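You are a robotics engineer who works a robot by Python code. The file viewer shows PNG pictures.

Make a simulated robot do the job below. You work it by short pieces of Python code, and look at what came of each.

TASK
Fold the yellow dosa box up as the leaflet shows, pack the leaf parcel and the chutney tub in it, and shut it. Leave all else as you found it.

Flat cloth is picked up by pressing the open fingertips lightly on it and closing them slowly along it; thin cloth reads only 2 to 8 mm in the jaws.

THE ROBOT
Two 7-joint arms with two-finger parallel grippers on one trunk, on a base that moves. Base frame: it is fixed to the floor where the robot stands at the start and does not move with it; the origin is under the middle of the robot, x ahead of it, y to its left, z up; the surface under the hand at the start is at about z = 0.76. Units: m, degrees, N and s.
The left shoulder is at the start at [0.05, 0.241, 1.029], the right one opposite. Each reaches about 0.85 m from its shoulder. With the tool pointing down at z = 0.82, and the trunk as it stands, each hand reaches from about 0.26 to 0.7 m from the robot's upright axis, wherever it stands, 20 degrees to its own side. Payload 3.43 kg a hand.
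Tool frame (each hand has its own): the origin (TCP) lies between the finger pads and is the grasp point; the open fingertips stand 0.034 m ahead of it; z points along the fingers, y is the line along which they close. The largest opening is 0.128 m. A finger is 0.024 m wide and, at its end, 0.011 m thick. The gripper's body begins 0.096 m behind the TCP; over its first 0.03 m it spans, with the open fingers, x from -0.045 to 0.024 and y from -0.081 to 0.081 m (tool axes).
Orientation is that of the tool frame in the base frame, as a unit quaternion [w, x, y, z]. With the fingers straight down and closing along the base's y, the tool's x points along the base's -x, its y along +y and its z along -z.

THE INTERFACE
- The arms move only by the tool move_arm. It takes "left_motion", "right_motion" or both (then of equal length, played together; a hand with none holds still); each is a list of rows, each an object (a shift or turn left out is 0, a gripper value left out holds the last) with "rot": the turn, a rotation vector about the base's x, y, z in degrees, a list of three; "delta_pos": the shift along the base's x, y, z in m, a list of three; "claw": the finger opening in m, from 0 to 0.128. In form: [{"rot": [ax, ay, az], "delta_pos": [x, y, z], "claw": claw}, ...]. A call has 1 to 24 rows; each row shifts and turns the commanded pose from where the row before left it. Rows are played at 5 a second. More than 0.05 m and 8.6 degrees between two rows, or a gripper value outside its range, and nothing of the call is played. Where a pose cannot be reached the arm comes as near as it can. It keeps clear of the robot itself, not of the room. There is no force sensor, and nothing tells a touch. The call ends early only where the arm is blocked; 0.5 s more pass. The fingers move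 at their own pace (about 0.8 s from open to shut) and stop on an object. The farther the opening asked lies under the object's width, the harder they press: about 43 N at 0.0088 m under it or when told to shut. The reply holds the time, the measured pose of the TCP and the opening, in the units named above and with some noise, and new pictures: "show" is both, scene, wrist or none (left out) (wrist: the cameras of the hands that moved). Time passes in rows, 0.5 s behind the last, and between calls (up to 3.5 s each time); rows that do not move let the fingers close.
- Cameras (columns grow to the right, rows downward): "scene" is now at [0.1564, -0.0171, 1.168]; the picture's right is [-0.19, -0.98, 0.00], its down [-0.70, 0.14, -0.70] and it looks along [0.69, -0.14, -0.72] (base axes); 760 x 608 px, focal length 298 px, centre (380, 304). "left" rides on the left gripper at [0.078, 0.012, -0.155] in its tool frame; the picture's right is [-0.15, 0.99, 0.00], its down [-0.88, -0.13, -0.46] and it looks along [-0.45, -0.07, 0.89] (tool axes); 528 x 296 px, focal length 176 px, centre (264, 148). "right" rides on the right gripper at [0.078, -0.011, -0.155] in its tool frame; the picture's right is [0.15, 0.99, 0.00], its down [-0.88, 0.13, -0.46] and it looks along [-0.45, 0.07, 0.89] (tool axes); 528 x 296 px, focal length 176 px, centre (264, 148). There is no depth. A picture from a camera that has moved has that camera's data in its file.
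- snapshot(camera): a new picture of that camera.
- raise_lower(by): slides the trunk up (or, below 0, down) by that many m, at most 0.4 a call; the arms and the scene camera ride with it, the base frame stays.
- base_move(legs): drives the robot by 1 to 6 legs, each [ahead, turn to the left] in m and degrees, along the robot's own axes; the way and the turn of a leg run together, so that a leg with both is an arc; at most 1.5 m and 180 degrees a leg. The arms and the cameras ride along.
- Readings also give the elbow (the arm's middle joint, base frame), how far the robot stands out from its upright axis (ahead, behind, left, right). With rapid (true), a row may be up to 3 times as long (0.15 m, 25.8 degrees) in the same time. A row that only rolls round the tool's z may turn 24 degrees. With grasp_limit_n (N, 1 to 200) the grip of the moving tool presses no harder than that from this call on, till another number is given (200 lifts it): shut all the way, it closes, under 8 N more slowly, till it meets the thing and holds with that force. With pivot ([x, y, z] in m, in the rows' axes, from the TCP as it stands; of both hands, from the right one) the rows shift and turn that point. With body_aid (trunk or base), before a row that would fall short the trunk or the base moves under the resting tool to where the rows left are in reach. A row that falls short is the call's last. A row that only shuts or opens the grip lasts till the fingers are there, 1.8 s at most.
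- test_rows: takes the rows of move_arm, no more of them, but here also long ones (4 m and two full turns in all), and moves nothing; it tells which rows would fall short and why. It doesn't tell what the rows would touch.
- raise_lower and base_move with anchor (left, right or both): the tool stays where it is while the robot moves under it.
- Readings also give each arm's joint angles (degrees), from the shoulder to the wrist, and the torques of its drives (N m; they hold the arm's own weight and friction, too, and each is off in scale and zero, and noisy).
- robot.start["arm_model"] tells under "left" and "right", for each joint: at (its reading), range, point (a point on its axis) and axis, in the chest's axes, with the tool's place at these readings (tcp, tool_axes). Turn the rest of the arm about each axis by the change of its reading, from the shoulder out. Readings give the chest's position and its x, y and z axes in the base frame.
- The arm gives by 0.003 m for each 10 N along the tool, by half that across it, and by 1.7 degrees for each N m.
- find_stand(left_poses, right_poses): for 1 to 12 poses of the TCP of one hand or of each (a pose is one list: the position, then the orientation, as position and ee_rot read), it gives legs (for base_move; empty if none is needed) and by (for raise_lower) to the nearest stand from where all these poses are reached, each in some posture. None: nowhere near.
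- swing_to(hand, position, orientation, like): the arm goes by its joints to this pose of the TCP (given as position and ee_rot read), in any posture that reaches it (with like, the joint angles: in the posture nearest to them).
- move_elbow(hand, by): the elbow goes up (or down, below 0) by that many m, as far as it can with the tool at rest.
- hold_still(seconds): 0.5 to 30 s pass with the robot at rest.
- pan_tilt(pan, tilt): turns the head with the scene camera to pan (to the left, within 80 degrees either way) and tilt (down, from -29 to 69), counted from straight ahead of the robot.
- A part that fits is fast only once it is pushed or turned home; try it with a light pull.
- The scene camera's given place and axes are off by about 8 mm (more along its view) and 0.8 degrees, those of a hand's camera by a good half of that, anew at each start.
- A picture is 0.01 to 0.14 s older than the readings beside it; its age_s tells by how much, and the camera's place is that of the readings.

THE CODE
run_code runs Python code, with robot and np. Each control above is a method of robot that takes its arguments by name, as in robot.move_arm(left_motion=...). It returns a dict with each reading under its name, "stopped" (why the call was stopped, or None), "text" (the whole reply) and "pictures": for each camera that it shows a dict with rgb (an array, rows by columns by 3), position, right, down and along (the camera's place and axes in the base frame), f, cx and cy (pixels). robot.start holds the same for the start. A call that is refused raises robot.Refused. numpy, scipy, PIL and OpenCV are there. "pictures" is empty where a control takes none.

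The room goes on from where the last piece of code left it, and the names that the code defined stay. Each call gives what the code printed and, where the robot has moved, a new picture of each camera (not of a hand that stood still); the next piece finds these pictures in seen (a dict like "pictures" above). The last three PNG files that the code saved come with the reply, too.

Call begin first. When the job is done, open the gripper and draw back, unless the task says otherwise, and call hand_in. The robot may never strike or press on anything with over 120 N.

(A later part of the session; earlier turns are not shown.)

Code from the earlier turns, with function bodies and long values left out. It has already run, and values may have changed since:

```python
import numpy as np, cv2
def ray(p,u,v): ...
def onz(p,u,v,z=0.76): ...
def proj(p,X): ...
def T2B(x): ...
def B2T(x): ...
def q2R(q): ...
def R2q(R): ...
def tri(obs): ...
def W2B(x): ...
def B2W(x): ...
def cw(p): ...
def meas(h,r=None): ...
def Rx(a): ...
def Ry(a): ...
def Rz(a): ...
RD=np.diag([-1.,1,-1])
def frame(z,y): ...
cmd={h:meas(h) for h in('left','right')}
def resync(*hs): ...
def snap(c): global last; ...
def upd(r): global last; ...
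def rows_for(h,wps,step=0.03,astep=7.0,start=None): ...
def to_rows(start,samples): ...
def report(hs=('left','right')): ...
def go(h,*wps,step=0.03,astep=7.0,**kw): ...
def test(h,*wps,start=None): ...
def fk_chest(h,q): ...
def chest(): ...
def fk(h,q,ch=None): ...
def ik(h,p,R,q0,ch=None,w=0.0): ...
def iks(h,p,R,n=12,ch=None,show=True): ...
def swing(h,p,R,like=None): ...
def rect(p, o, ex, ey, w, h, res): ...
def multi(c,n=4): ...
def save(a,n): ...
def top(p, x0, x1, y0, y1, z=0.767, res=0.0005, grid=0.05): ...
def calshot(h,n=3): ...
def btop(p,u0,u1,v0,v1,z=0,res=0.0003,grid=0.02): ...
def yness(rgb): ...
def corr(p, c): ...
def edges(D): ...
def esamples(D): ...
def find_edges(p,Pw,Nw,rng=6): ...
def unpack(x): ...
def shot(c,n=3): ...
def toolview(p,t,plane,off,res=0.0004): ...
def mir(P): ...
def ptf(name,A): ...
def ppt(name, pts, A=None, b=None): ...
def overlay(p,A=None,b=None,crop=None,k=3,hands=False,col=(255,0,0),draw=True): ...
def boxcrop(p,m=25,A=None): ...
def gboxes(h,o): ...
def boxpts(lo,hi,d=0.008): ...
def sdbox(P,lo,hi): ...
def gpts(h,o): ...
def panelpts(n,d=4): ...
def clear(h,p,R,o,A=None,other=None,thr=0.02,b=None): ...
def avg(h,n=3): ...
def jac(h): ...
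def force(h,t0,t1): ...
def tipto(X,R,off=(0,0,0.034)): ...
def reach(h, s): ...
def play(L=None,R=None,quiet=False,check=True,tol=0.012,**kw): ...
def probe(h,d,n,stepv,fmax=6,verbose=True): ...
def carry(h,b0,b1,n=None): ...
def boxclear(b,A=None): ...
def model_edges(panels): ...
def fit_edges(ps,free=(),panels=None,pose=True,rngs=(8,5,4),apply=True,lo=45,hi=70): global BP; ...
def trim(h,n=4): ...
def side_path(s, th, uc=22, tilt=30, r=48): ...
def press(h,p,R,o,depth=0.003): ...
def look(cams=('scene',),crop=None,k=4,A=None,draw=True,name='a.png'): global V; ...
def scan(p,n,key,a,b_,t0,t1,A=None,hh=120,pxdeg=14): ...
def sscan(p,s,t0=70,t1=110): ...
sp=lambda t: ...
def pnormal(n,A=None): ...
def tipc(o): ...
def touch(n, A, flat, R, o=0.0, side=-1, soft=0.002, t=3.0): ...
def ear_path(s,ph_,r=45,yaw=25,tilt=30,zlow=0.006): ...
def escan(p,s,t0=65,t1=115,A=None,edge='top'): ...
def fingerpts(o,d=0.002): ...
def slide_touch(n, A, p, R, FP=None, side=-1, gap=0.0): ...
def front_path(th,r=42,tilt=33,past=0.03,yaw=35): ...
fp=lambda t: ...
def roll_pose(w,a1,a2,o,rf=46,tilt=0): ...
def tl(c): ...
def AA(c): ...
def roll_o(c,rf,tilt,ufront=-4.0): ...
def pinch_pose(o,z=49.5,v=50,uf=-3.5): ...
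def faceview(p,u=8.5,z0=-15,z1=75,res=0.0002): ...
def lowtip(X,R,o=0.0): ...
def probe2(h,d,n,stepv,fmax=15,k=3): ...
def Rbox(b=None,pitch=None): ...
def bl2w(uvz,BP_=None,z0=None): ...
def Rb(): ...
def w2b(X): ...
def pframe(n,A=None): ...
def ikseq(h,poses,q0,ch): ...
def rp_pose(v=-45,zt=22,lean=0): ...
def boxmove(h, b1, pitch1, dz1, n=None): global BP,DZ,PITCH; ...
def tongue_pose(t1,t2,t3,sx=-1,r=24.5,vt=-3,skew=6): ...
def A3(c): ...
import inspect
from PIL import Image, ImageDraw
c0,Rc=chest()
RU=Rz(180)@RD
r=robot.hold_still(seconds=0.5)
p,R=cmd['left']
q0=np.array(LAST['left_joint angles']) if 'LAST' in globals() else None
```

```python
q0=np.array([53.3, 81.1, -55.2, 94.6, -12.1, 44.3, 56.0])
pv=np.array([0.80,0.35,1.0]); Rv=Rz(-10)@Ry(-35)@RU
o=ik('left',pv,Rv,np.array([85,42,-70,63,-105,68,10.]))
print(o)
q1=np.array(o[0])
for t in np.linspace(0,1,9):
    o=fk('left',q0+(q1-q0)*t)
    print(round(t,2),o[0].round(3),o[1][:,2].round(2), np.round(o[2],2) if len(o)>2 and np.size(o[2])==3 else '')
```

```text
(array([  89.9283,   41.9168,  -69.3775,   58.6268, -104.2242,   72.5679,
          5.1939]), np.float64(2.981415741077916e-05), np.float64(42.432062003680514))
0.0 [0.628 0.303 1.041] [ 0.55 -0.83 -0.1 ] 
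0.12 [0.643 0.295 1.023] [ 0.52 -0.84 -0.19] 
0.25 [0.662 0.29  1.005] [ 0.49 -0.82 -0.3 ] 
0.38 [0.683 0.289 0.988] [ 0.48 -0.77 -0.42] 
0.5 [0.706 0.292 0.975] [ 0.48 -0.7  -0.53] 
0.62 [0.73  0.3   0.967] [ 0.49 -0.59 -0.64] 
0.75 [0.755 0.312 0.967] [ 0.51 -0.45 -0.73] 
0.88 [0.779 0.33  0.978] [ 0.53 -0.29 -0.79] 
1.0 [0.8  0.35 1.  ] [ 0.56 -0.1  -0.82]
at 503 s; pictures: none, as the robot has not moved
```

```python
pv=np.array([0.78,0.40,1.10]); Rv=Rz(-10)@Ry(-40)@RU
o=ik('left',pv,Rv,np.array([85,42,-70,63,-105,68,10.])); q1=np.array(o[0]); print(o)
for t in np.linspace(0,1,9):
    o=fk('left',q0+(q1-q0)*t)
    print(round(t,2),o[0].round(3),o[1][:,2].round(2))
zs=[fk('left',q0+(q1-q0)*t)[0][2] for t in np.linspace(0,1,9)]
if min(zs)>1.01:
    swing('left',pv,Rv,like=list(q1))
    report()
```

```text
(array([  96.099 ,   45.4592,  -60.7084,   56.8758, -105.0364,   80.2442,
         -1.424 ]), np.float64(0.0018829302671198866), np.float64(34.75583869411345))
0.0 [0.628 0.303 1.041] [ 0.55 -0.83 -0.1 ]
0.12 [0.642 0.299 1.038] [ 0.52 -0.84 -0.18]
0.25 [0.661 0.3   1.034] [ 0.5  -0.82 -0.28]
0.38 [0.682 0.306 1.031] [ 0.5  -0.77 -0.39]
0.5 [0.705 0.316 1.031] [ 0.52 -0.69 -0.5 ]
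0.62 [0.729 0.331 1.037] [ 0.55 -0.59 -0.6 ]
0.75 [0.75  0.351 1.049] [ 0.58 -0.45 -0.68]
0.88 [0.768 0.374 1.07 ] [ 0.61 -0.29 -0.74]
1.0 [0.78 0.4  1.1 ] [ 0.63 -0.11 -0.77]
left pos [0.7796 0.3985 1.0991] err mm [-0.4 -1.5 -0.9] rot err [-0.  -0.2  0. ] open 0.0305 q [96.4, 45.7, -61.5, 57.4, -104.6, 79.8, -0.8]
left pos [0.7796 0.3985 1.0991] err mm [-0.4 -1.5 -0.9] rot err [-0.  -0.2  0. ] open 0.0305 q [96.4, 45.7, -61.5, 57.4, -104.6, 79.8, -0.8]
right pos [ 0.5081 -0.0479  0.8171] err mm [ 0.8 -1.5  1.8] rot err [ 0.   0.2 -0. ] open 0.0109 q [94.3, 27.1, -105.3, 98.5, -75.5, 67.0, -53.6]
at 505 s; pictures: scene, left
```

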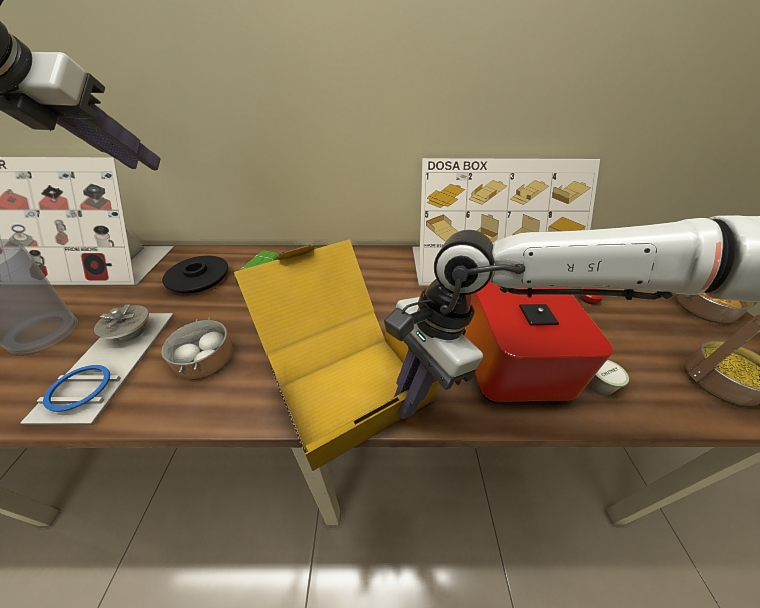

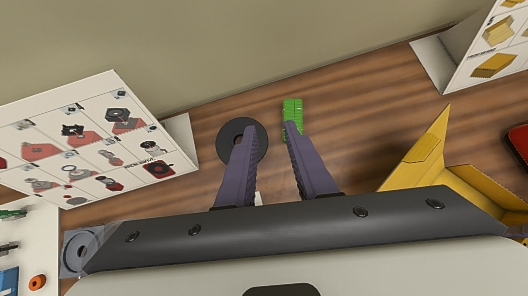

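```python
p,R=cmd['right']
go('right',(p,R,0.045),quiet=True)
go('right',(p-R[:,2]*0.05,R,0.045),(p-R[:,2]*0.10+[0,0,0.08],R,0.045))
go('left',(np.array([0.80,0.35,0.99]),Rz(-10)@Ry(-35)@RU,0.11))
look(('scene','right'))
pl=shot('left')
save(top(pl,0.78,1.06,0.2,0.56,z=0.79),'t.png')
```

```text
right pos [ 0.5206 -0.0691  0.9944] err mm [ 0.3 -0.3  2.5] rot err [-0.2  0.1  0.2] open 0.0451 q [110.0, 29.8, -94.3, 93.4, -59.8, 86.4, -56.6]
left pos [0.7996 0.35   0.9899] err mm [-0.4 -0.  -0.1] rot err [ 0.1 -0.3  0.2] open 0.1104 q [86.7, 42.1, -65.1, 60.5, -107.5, 73.2, 6.0]
at 509 s; pictures: scene, right, left, a.png, t.png
```

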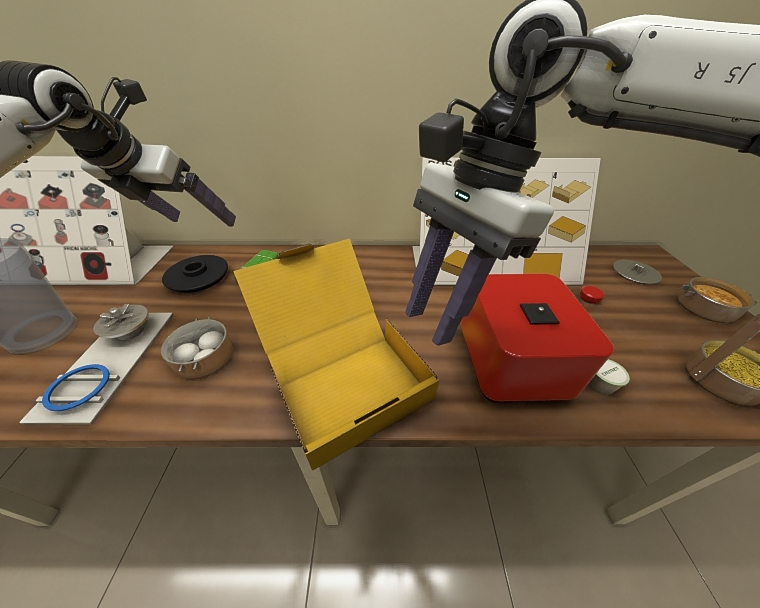

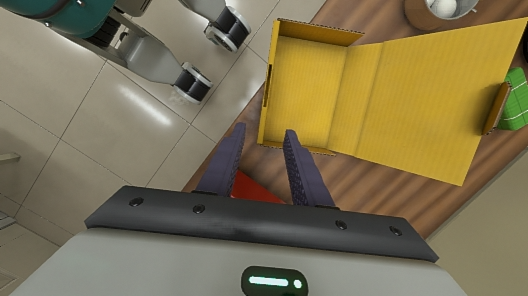

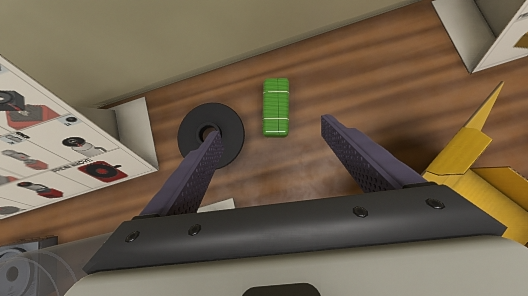

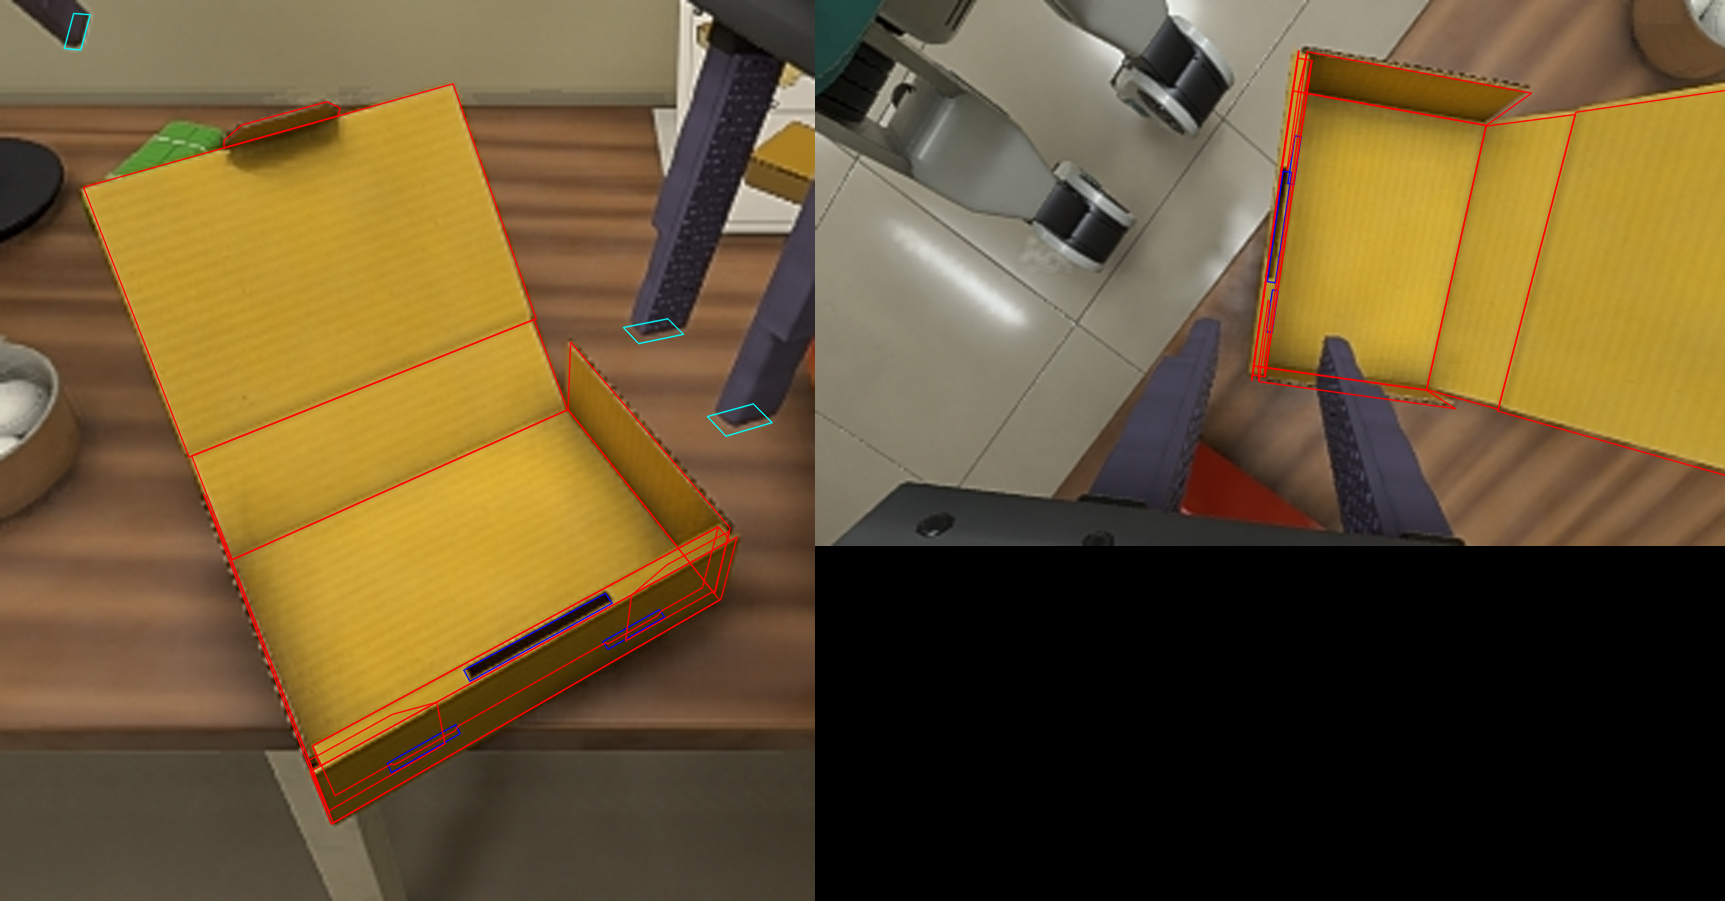

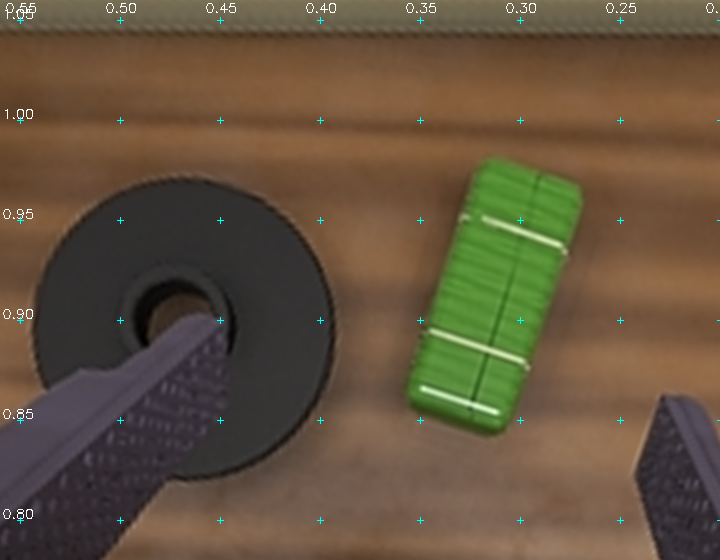

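```python
pl0=pl
r=robot.base_move(legs=[[0.07,0]]); upd(r); resync(); print(r['stopped']); print(chest()); report()
go('left',(np.array([0.875,0.325,0.92]),Rz(-18)@Ry(-35)@RU,0.11))
pl=shot('left'); ps=shot('scene')
save(top(pl,0.78,1.06,0.2,0.56,z=0.79),'t.png')
```

```text
None
(array([ 0.1581, -0.0022,  1.0981]), array([[ 1.    ,  0.0036,  0.0003],
       [-0.0036,  1.    ,  0.    ],
       [-0.0002,  0.    ,  1.    ]]))
left pos [0.8678 0.3499 0.9903] err mm [0. 0. 0.] rot err [0. 0. 0.] open 0.1104 q [86.9, 41.8, -65.2, 59.9, -107.3, 73.5, 5.7]
right pos [ 0.5889 -0.0691  0.9916] err mm [0. 0. 0.] rot err [0. 0. 0.] open 0.0451 q [109.9, 29.8, -94.3, 93.3, -59.8, 86.4, -56.6]
left pos [0.8763 0.323  0.9199] err mm [ 1.3 -2.  -0.1] rot err [0.1 0.1 0.3] open 0.1104 q [79.8, 39.9, -65.2, 58.0, -104.8, 66.1, -3.0]
at 512 s; pictures: scene, right, left, t.png
```

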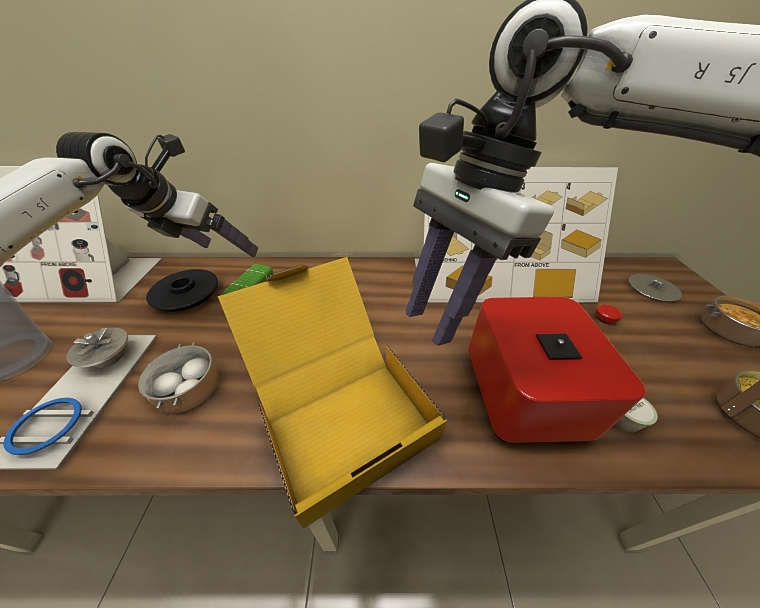

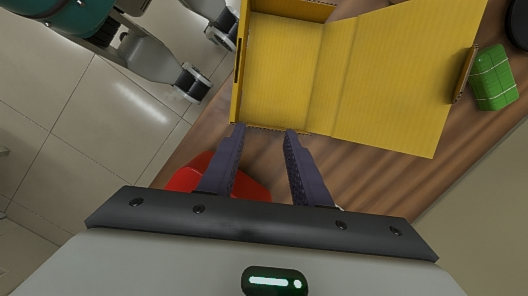

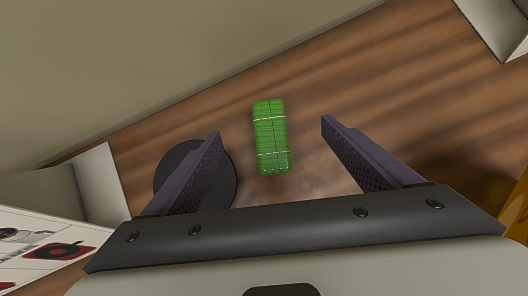

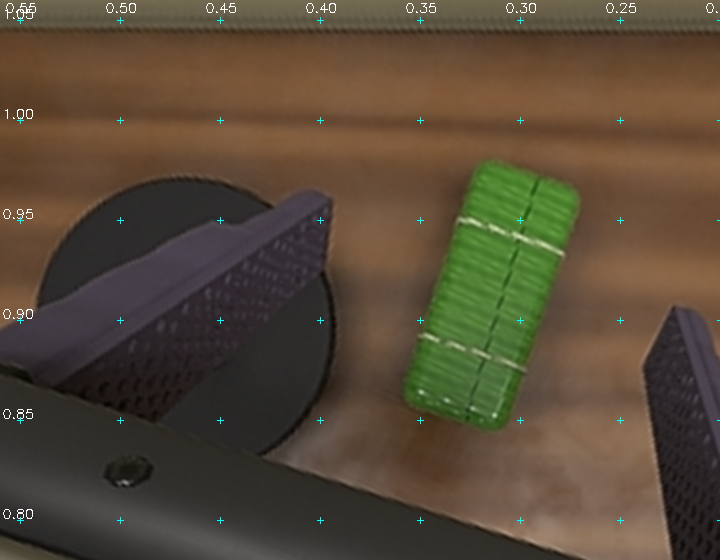

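```python
pr=shot('right')
ims=[]
for z in (0.795,0.805):
    a=top(pl,0.82,1.02,0.24,0.40,z=z); b=top(pr,0.82,1.02,0.24,0.40,z=z); c=top(ps,0.82,1.02,0.24,0.40,z=z)
    ims.append(np.hstack([np.array(a),np.array(b),np.array(c)]))
Image.fromarray(np.vstack(ims)).save('t.png')
Image.fromarray(pr['rgb']).crop((450,30,528,125)).resize((780,950),Image.BICUBIC).save('z.png')
```

```text
at 512 s; pictures: t.png, z.png
```

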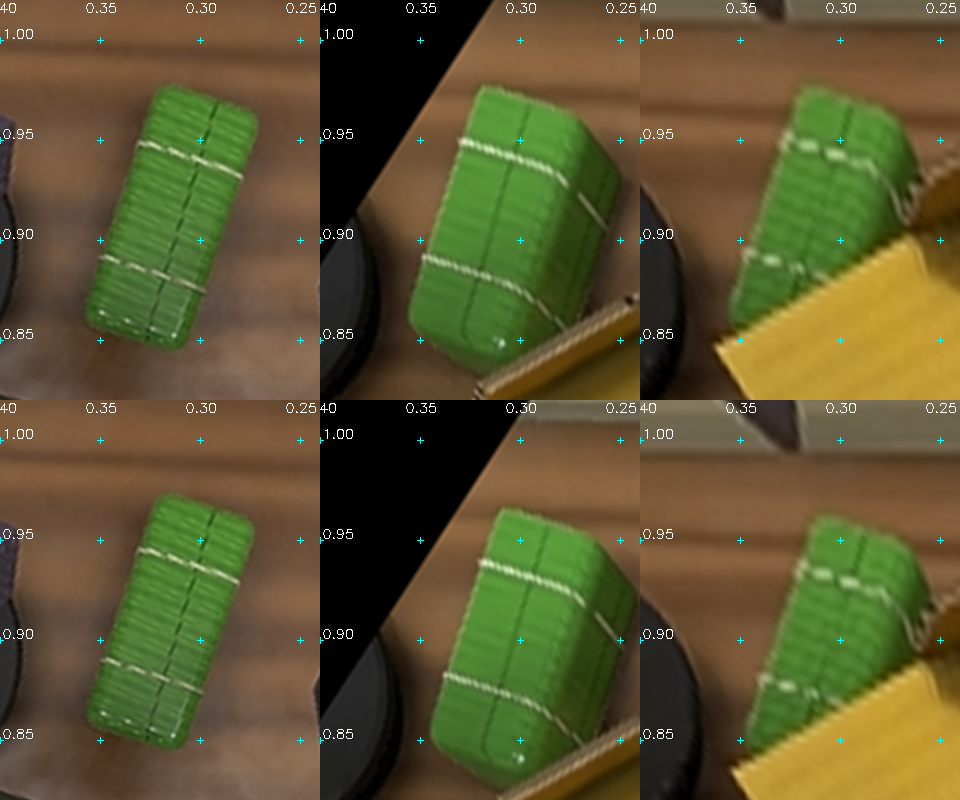

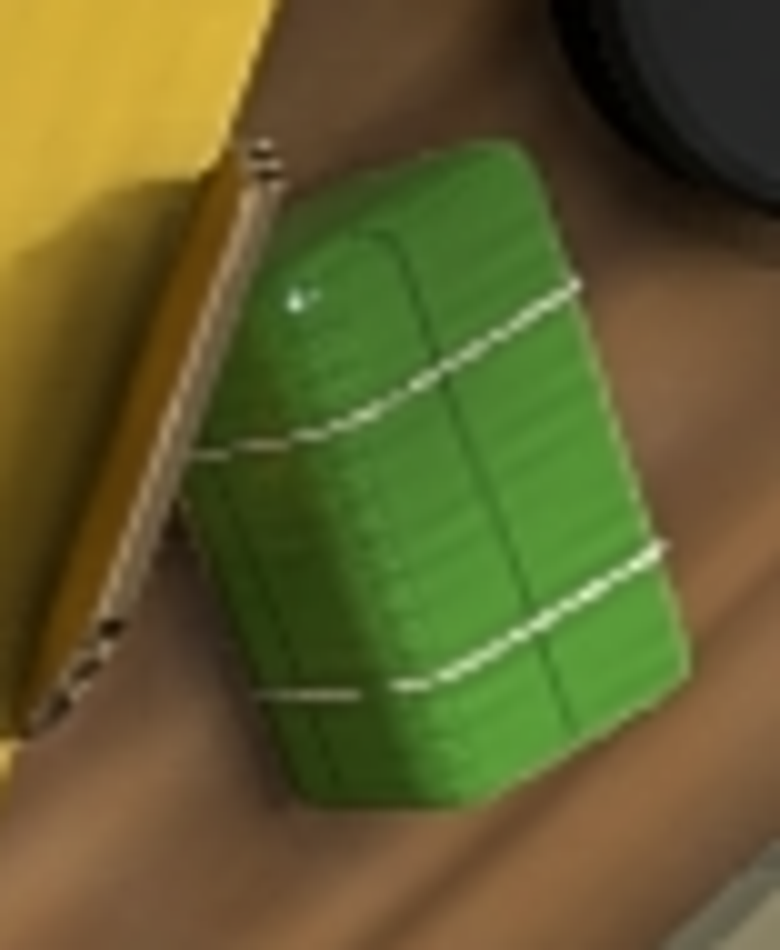

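```python
yaw=-17.5
Rg=Rz(yaw)@Ry(-35)@RU
dirp=Rz(yaw)@np.array([1,0,0.])
pg=np.array([0.912,0.314,0.802])-0.012*dirp
print(test('left',(pg+[0,0,0.06]-0.02*dirp,Rg),(pg,Rg)))
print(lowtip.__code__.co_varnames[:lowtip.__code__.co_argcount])
go('left',(pg+[0,0,0.05]-0.01*dirp,Rg,0.088),step=0.02)
trim('left')
go('left',(pg+[0,0,0.05]-0.01*dirp,Rg,0.088))
pl=shot('left')
save(top(pl,0.82,1.02,0.22,0.42,z=0.796),'t.png')
```

```text
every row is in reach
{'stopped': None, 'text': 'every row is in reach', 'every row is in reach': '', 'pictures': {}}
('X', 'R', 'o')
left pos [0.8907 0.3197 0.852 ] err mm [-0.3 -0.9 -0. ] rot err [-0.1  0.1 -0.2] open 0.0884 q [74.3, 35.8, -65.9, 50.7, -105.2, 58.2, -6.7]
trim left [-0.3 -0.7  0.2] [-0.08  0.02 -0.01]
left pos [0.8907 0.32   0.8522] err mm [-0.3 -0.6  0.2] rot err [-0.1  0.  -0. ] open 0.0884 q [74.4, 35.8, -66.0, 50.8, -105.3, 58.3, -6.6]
at 515 s; pictures: scene, left, t.png
```

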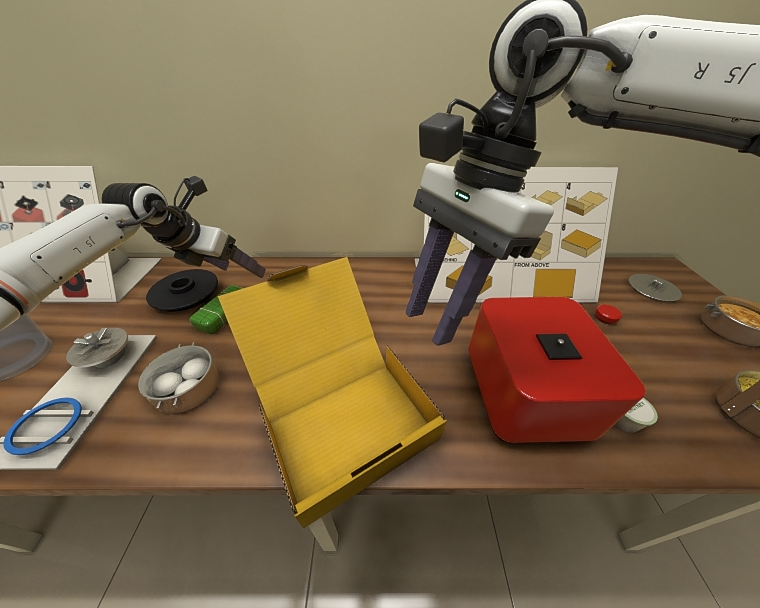

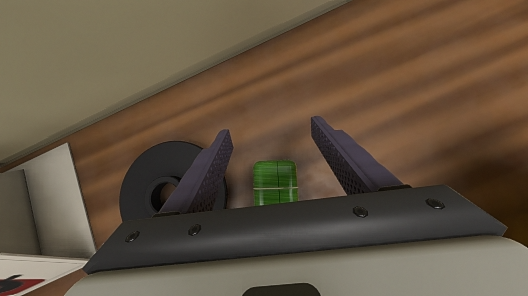

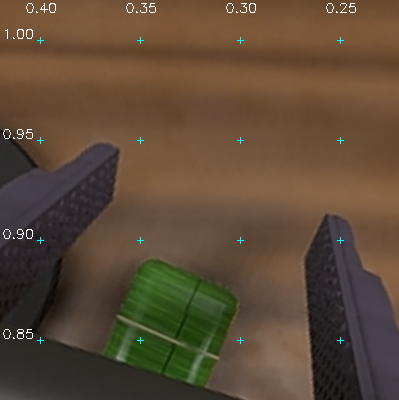

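```python
go('left',(np.array([0.885,0.32,0.90]),Rg,0.088),(np.array([0.79,0.36,0.93]),Rg,0.088))
pl=shot('left'); pr=shot('right'); ps=shot('scene')
a=top(pl,0.68,0.96,0.24,0.48,z=0.796); b=top(ps,0.68,0.96,0.24,0.48,z=0.796)
Image.fromarray(np.hstack([np.array(a),np.array(b)])).save('t.png')
```

```text
left pos [0.7904 0.3628 0.9306] err mm [0.4 2.8 0.6] rot err [ 0.2 -0.3  0. ] open 0.0884 q [74.5, 59.1, -63.6, 84.1, -102.6, 66.9, 5.1]
at 517 s; pictures: scene, left, t.png
```

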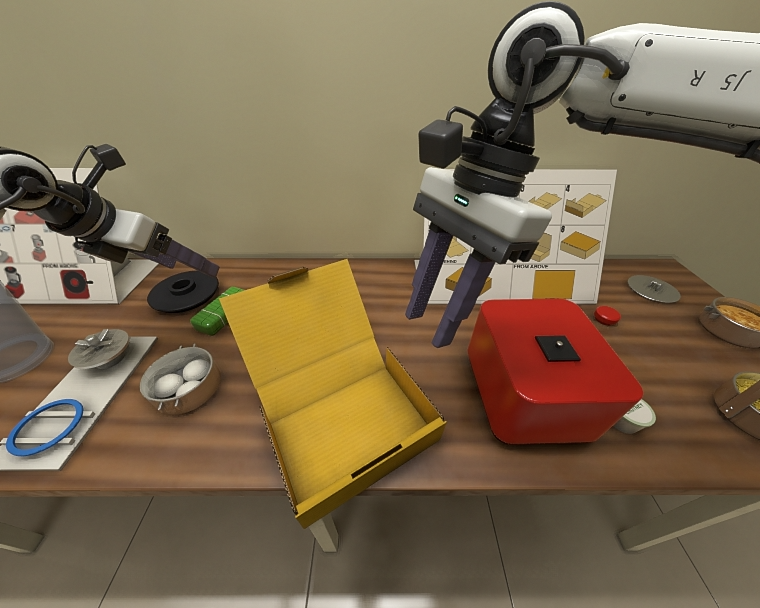

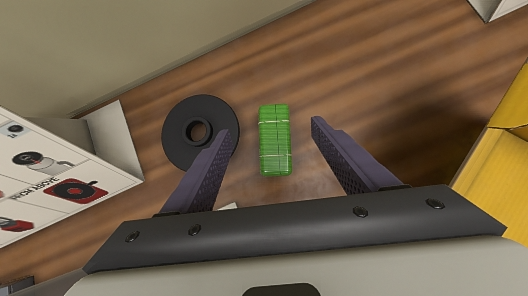

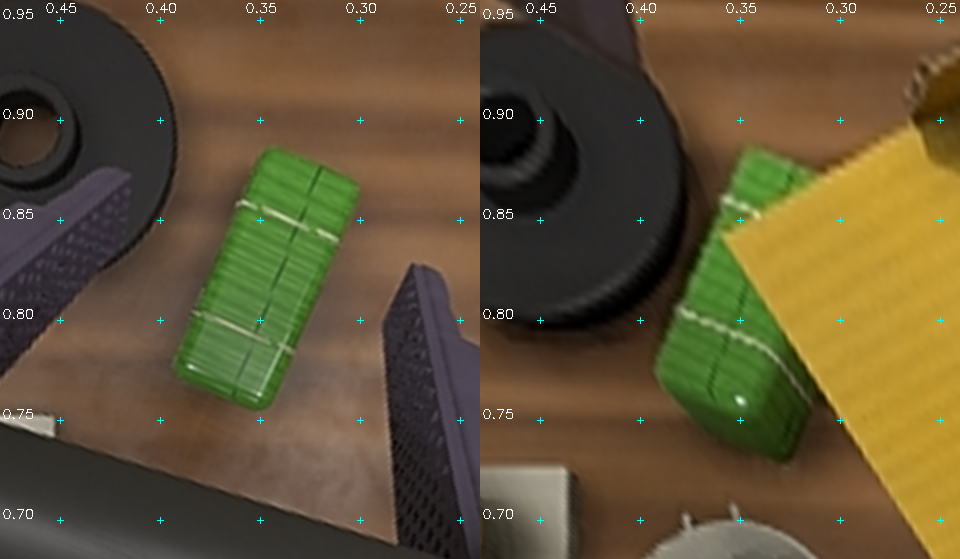

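```python
yaw=-22
Rg=Rz(yaw)@Ry(-25)@RU
dirp=Rz(yaw)@np.array([1,0,0.])
pg=np.array([0.821,0.347,0.803])-0.008*dirp
test('left',(pg+[0,0,0.06]-0.02*dirp,Rg),(pg,Rg))
print(clear('left',pg,Rg,0.08))
go('left',(pg+[0,0,0.05]-0.015*dirp,Rg,0.082),step=0.02)
trim('left')
pl=shot('left')
save(top(pl,0.70,0.94,0.24,0.48,z=0.796),'t.png')
```

```text
every row is in reach
[(1.7, 'f-tip', 'blacklid'), (7.1, 'f+tip', 'table')]
left pos [0.7997 0.3551 0.8525] err mm [-0.  -0.5 -0.5] rot err [ 0.  -0.2  0.3] open 0.0822 q [72.4, 50.2, -67.1, 70.5, -101.9, 69.7, -4.3]
trim left [ 0.  -0.4 -0.2] [ 0.04 -0.22  0.28]
at 521 s; pictures: scene, left, t.png
```

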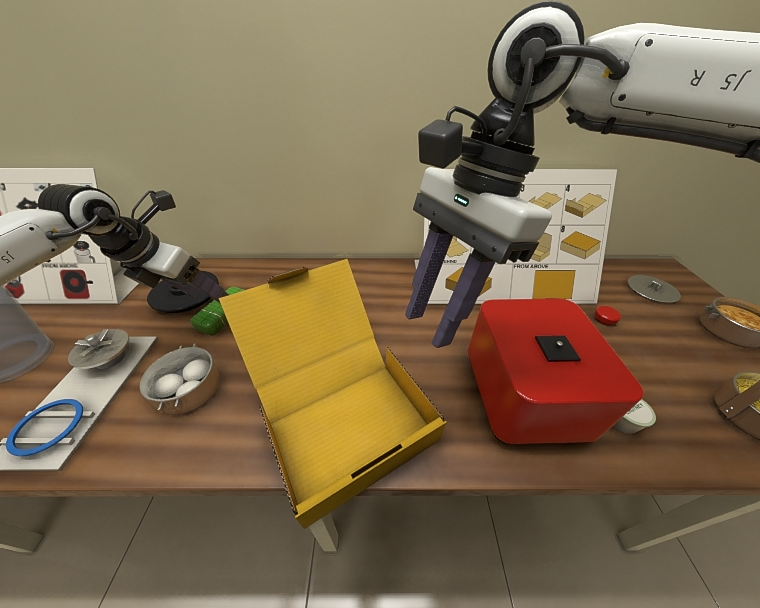

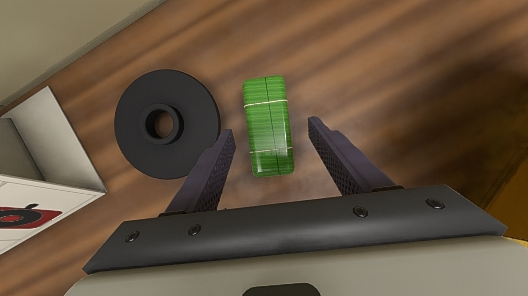

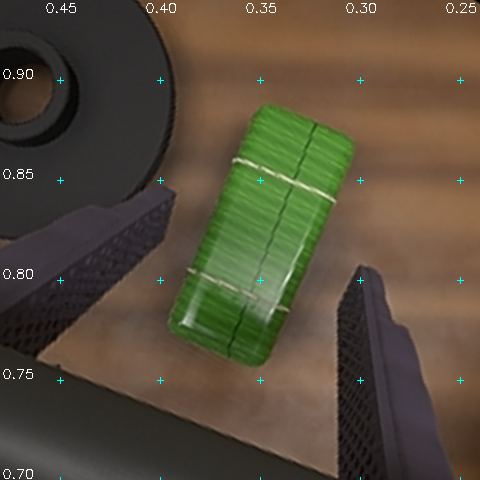

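```python
pg=np.array([0.823,0.349,0.803])-0.008*dirp
go('left',(pg+[0,0,0.025]-0.004*dirp,Rg,0.082),(pg,Rg,0.082),step=0.012)
pl=shot('left',1)
a=top(pl,0.70,0.94,0.24,0.48,z=0.796)
go('left',(pg,Rg,0.0),grasp_limit_n=20)
r=robot.hold_still(seconds=0.5); upd(r); report()
save(a,'t.png')
```

```text
left pos [0.8148 0.3518 0.8027] err mm [-0.8 -0.2 -0.3] rot err [-0.1 -0.1 -0.3] open 0.0822 q [69.0, 45.6, -67.9, 62.5, -102.4, 64.2, -8.6]
left pos [0.8148 0.3526 0.8029] err mm [-0.8  0.6 -0.1] rot err [-0.1 -0.2 -0.3] open 0.0555 q [68.9, 45.7, -67.9, 62.8, -102.4, 64.2, -8.4]
left pos [0.8151 0.3526 0.8029] err mm [-0.5  0.6 -0.1] rot err [-0.1 -0.2 -0.3] open 0.0555 q [68.9, 45.7, -67.9, 62.8, -102.4, 64.2, -8.5]
right pos [ 0.5891 -0.0693  0.9918] err mm [ 0.3 -0.1  0.2] rot err [0. 0. 0.] open 0.0451 q [109.5, 29.9, -94.6, 93.7, -60.1, 86.0, -56.6]
at 525 s; pictures: scene, left, t.png
```

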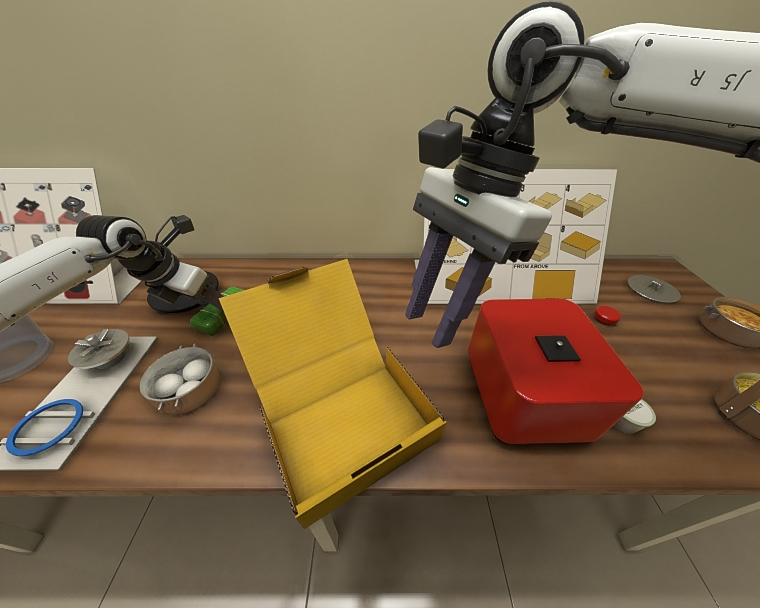

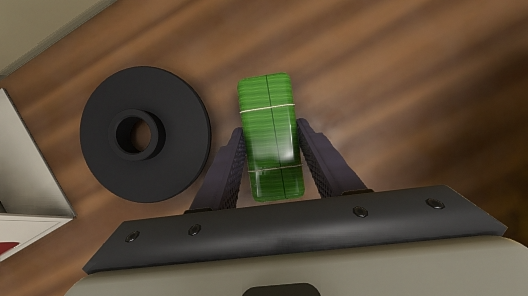

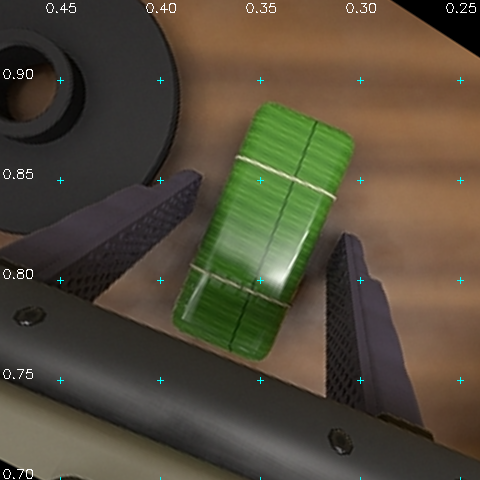

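```python
pg_parcel=pg.copy(); Rg_parcel=Rg.copy()
go('left',(pg+[0,0,0.04],Rg),step=0.012)
go('left',(pg+[0.0,0.005,0.22],Rg),step=0.025)
```

```text
left pos [0.8139 0.3525 0.8424] err mm [-1.7  0.5 -0.6] rot err [-0.1 -0.2 -0.3] open 0.0555 q [72.5, 46.9, -67.1, 65.1, -102.0, 68.8, -7.2]
left pos [0.8143 0.3562 1.0233] err mm [-1.3 -0.8  0.3] rot err [-0.1 -0.1 -0.3] open 0.0555 q [92.2, 43.0, -64.1, 58.3, -100.0, 89.2, -8.5]
at 528 s; pictures: scene, left
```

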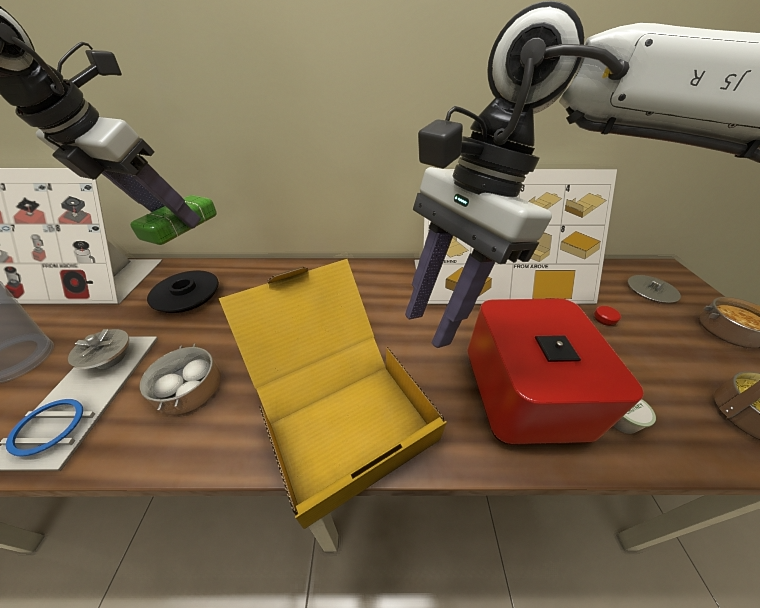

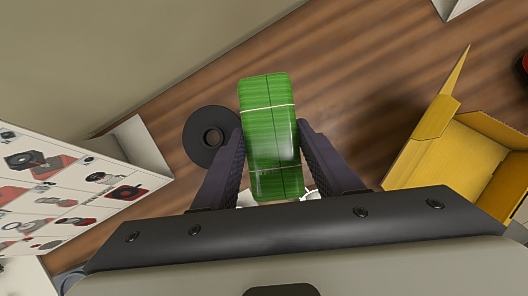

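```python
r=robot.base_move(legs=[[-0.10,0]]); upd(r); resync(); print(r['stopped']); print(chest()); report()
Rt=Rz(-90)@RD
Rt=Rx(30)@Rt
print(Rt)
p,R=cmd['right']
wps=[(np.array([0.49,-0.12,1.03]),R,0.09),(np.array([0.50,-0.30,1.03]),Rt,0.09),(np.array([0.53,-0.45,1.0]),Rt,0.09)]
test('right',*wps)
iks('right',np.array([0.56,-0.415,0.80]),Rt)
```

```text
None
(array([ 0.0582, -0.002 ,  1.103 ]), array([[ 1.    ,  0.0036, -0.0001],
       [-0.0036,  1.    ,  0.0001],
       [ 0.0001, -0.0001,  1.    ]]))
left pos [0.7137 0.3572 1.0225] err mm [0. 0. 0.] rot err [0. 0. 0.] open 0.0555 q [92.2, 42.9, -64.1, 58.1, -99.9, 89.3, -8.6]
right pos [ 0.49   -0.0693  0.9938] err mm [0. 0. 0.] rot err [0. 0. 0.] open 0.0451 q [109.5, 29.9, -94.6, 93.7, -60.1, 86.0, -56.6]
[[-0.     1.     0.   ]
 [ 0.866  0.     0.5  ]
 [ 0.5    0.    -0.866]]
every row is in reach
[ 76.  62. -87.  61. -61.  81. -97.] margin 34 elbow [ 0.27 -0.51  1.06]
[ 67.  61. -71.  61. -69.  85. -95.] margin 30 elbow [ 0.26 -0.51  1.04]
[ 94.   6. 118.  61. -95. -94.  25.] margin 21 elbow [ 0.41 -0.29  1.11]
[ 49.  54. -36.  61. -89.  97. -92.] margin 18 elbow [ 0.26 -0.49  0.99]
[  94.    6.  119.   61.   84.   94. -154.] margin 18 elbow [ 0.41 -0.3   1.12]
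at 529 s; pictures: scene, right, left
```

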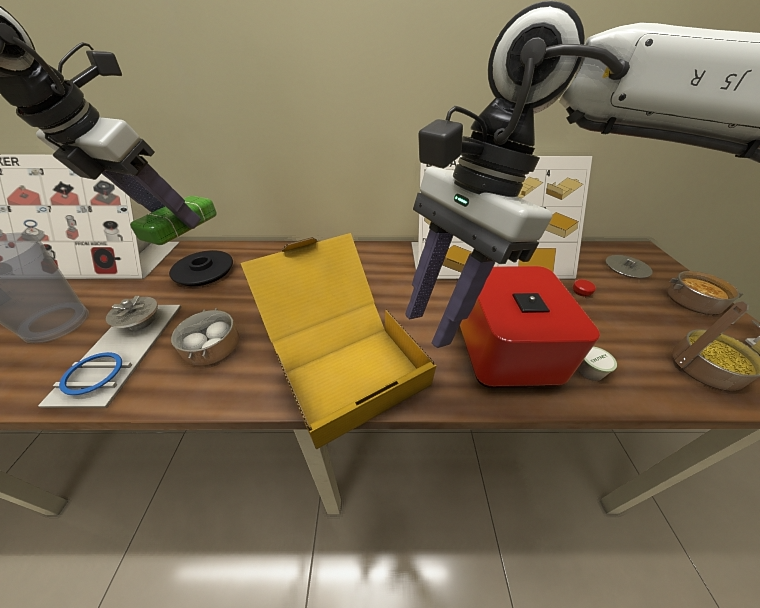

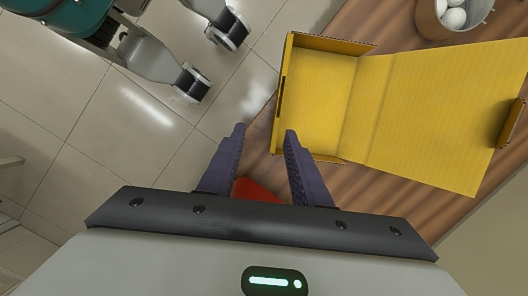

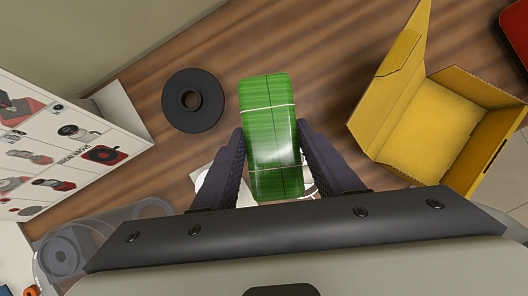

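```python
go('right',*wps)
Rp=Rz(30.3-90)@Ry(-25)@RU
dv=Rz(30.3-90)@np.array([1,0,0.])
pc=bl2w(np.array([0.088,0.030,0.0])); print(pc)
pp=np.array([pc[0],pc[1],0.806])-0.008*dv
print(pp)
p,R=cmd['left']
wl=[(np.array([0.60,0.26,1.02]),Rz(-40)@Ry(-25)@RU),(pp+[-0.005,0.005,0.16],Rp)]
test('left',*wl,(pp,Rp))
print(clear('left',pp,Rp,0.085))
pr=shot('right'); ps=shot('scene')
a=top(pr,0.46,0.70,-0.54,-0.30,z=0.80); b=top(ps,0.46,0.70,-0.54,-0.30,z=0.80)
Image.fromarray(np.hstack([np.array(a),np.array(b)])).save('t.png')
```

```text
right pos [ 0.5287 -0.4492  1.0012] err mm [-1.3  0.8  1.2] rot err [ 0.2 -0.2  0.1] open 0.0904 q [106.0, 67.5, -93.7, 62.7, -58.7, 103.4, -88.2]
[0.5412 0.07   0.7615]
[0.5372 0.0769 0.806 ]
every row is in reach
[(8.7, 'f-tip', 'floor'), (10.1, 'f+tip', 'table')]
at 534 s; pictures: scene, right, t.png
```

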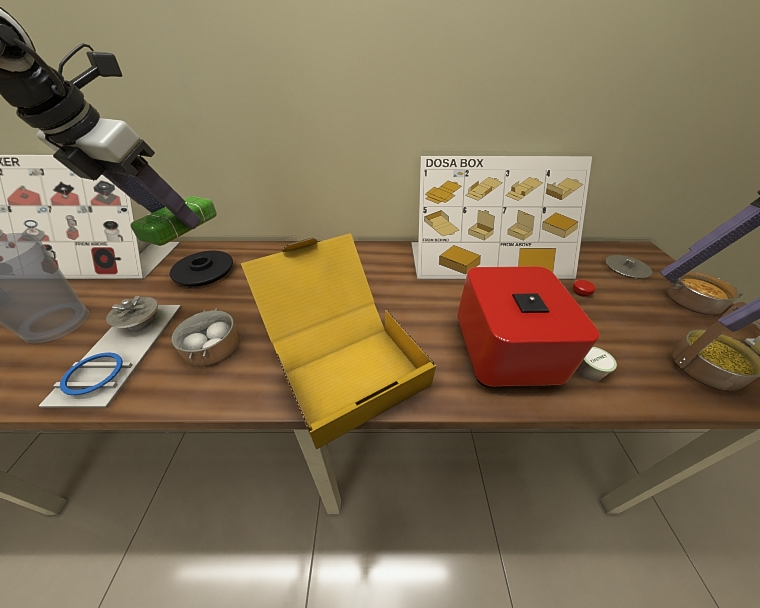

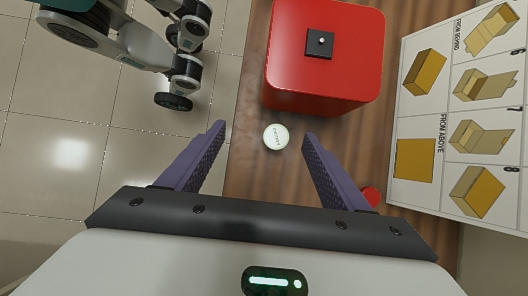

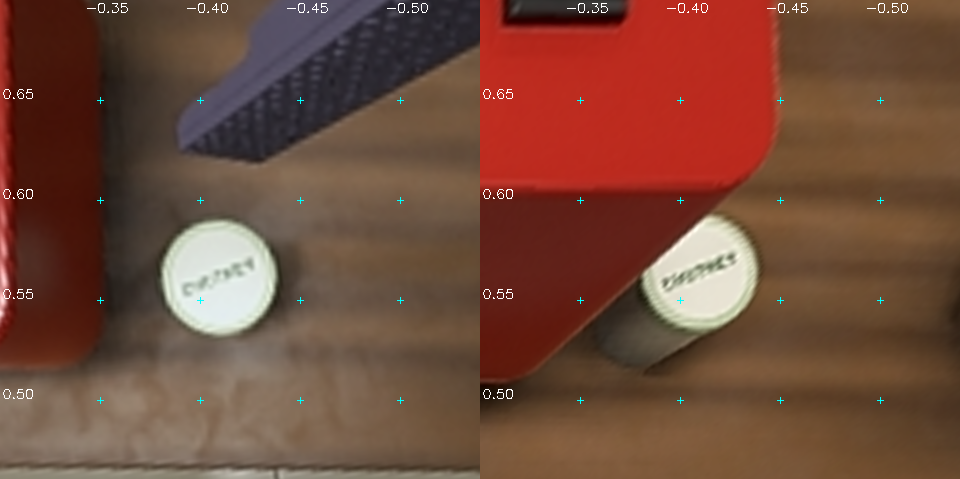

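```python
go('left',*wl,step=0.025,astep=6)
trim('left')
ps=shot('scene'); pl=shot('left')
print(fit_edges([ps],free=('back','lid')))
look(('scene','left'))
```

```text
left pos [0.5329 0.0835 0.9673] err mm [0.7 1.6 1.3] rot err [-0.  -0.1  0.2] open 0.0556 q [81.1, 39.5, -64.4, 108.8, -93.8, 86.3, 7.8]
trim left [0.6 1.5 1.4] [ 0.08 -0.07  0.17]
fit [ 0.4793  0.0005 30.0255] {'back': 44.2, 'lid': 5.8} n 75 med 0.13
[ 0.4793  0.0005 30.0255 44.21    5.8413]
at 539 s; pictures: scene, left, a.png
```

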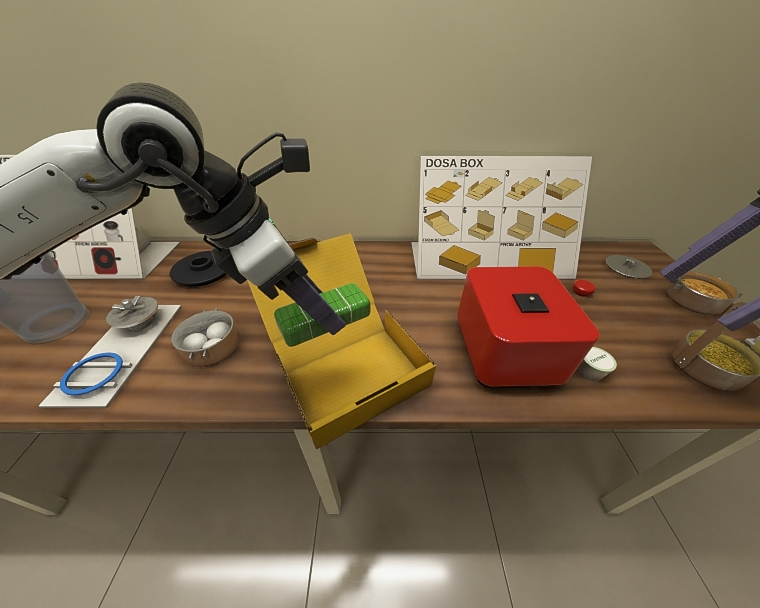

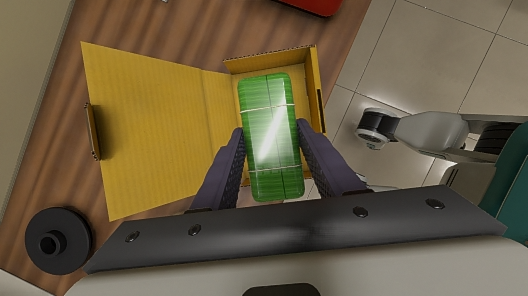

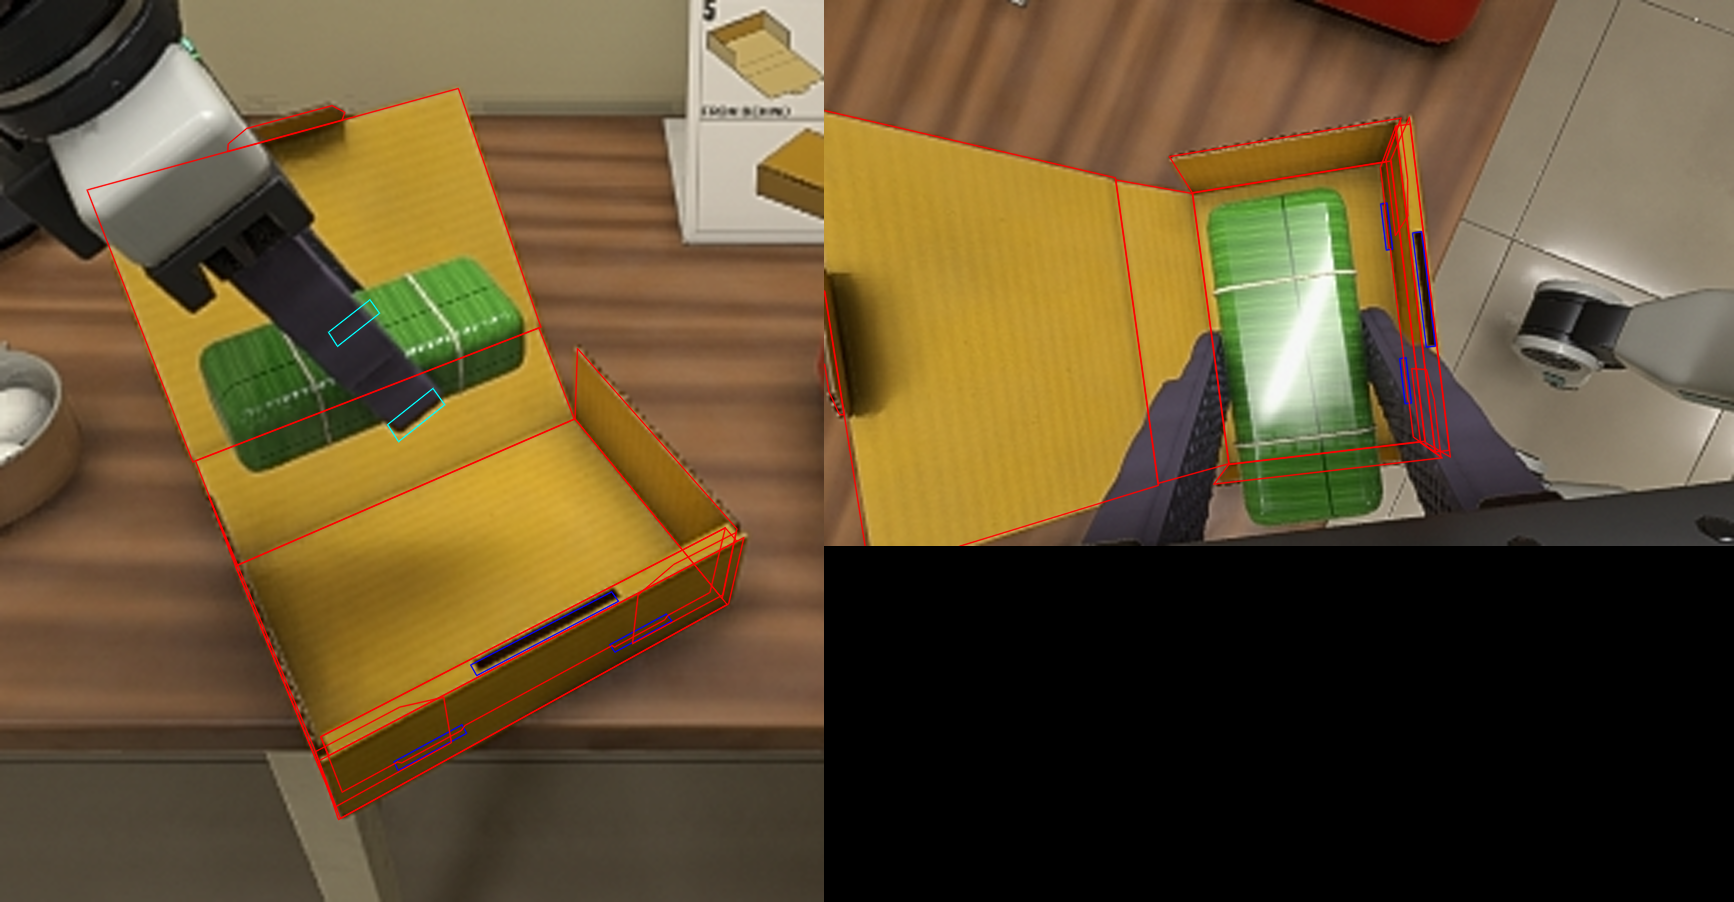

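```python
pc=bl2w(np.array([0.082,0.033,0.0]))
pp=np.array([pc[0],pc[1],0.8065])-0.008*dv
go('left',(pp+[0,0,0.085],Rp),step=0.025,quiet=True)
trim('left')
go('left',(pp+[0,0,0.03],Rp),step=0.012)
look(('scene','left'))
```

```text
trim left [-0.  -1.3  0.3] [ 0.08 -0.07  0.17]
left pos [0.5297 0.0758 0.8352] err mm [-0.  -1.2 -1.3] rot err [ 0.1 -0.  -0.3] open 0.0556 q [68.1, 40.9, -73.1, 109.9, -107.3, 72.6, 5.9]
at 544 s; pictures: scene, left, a.png
```

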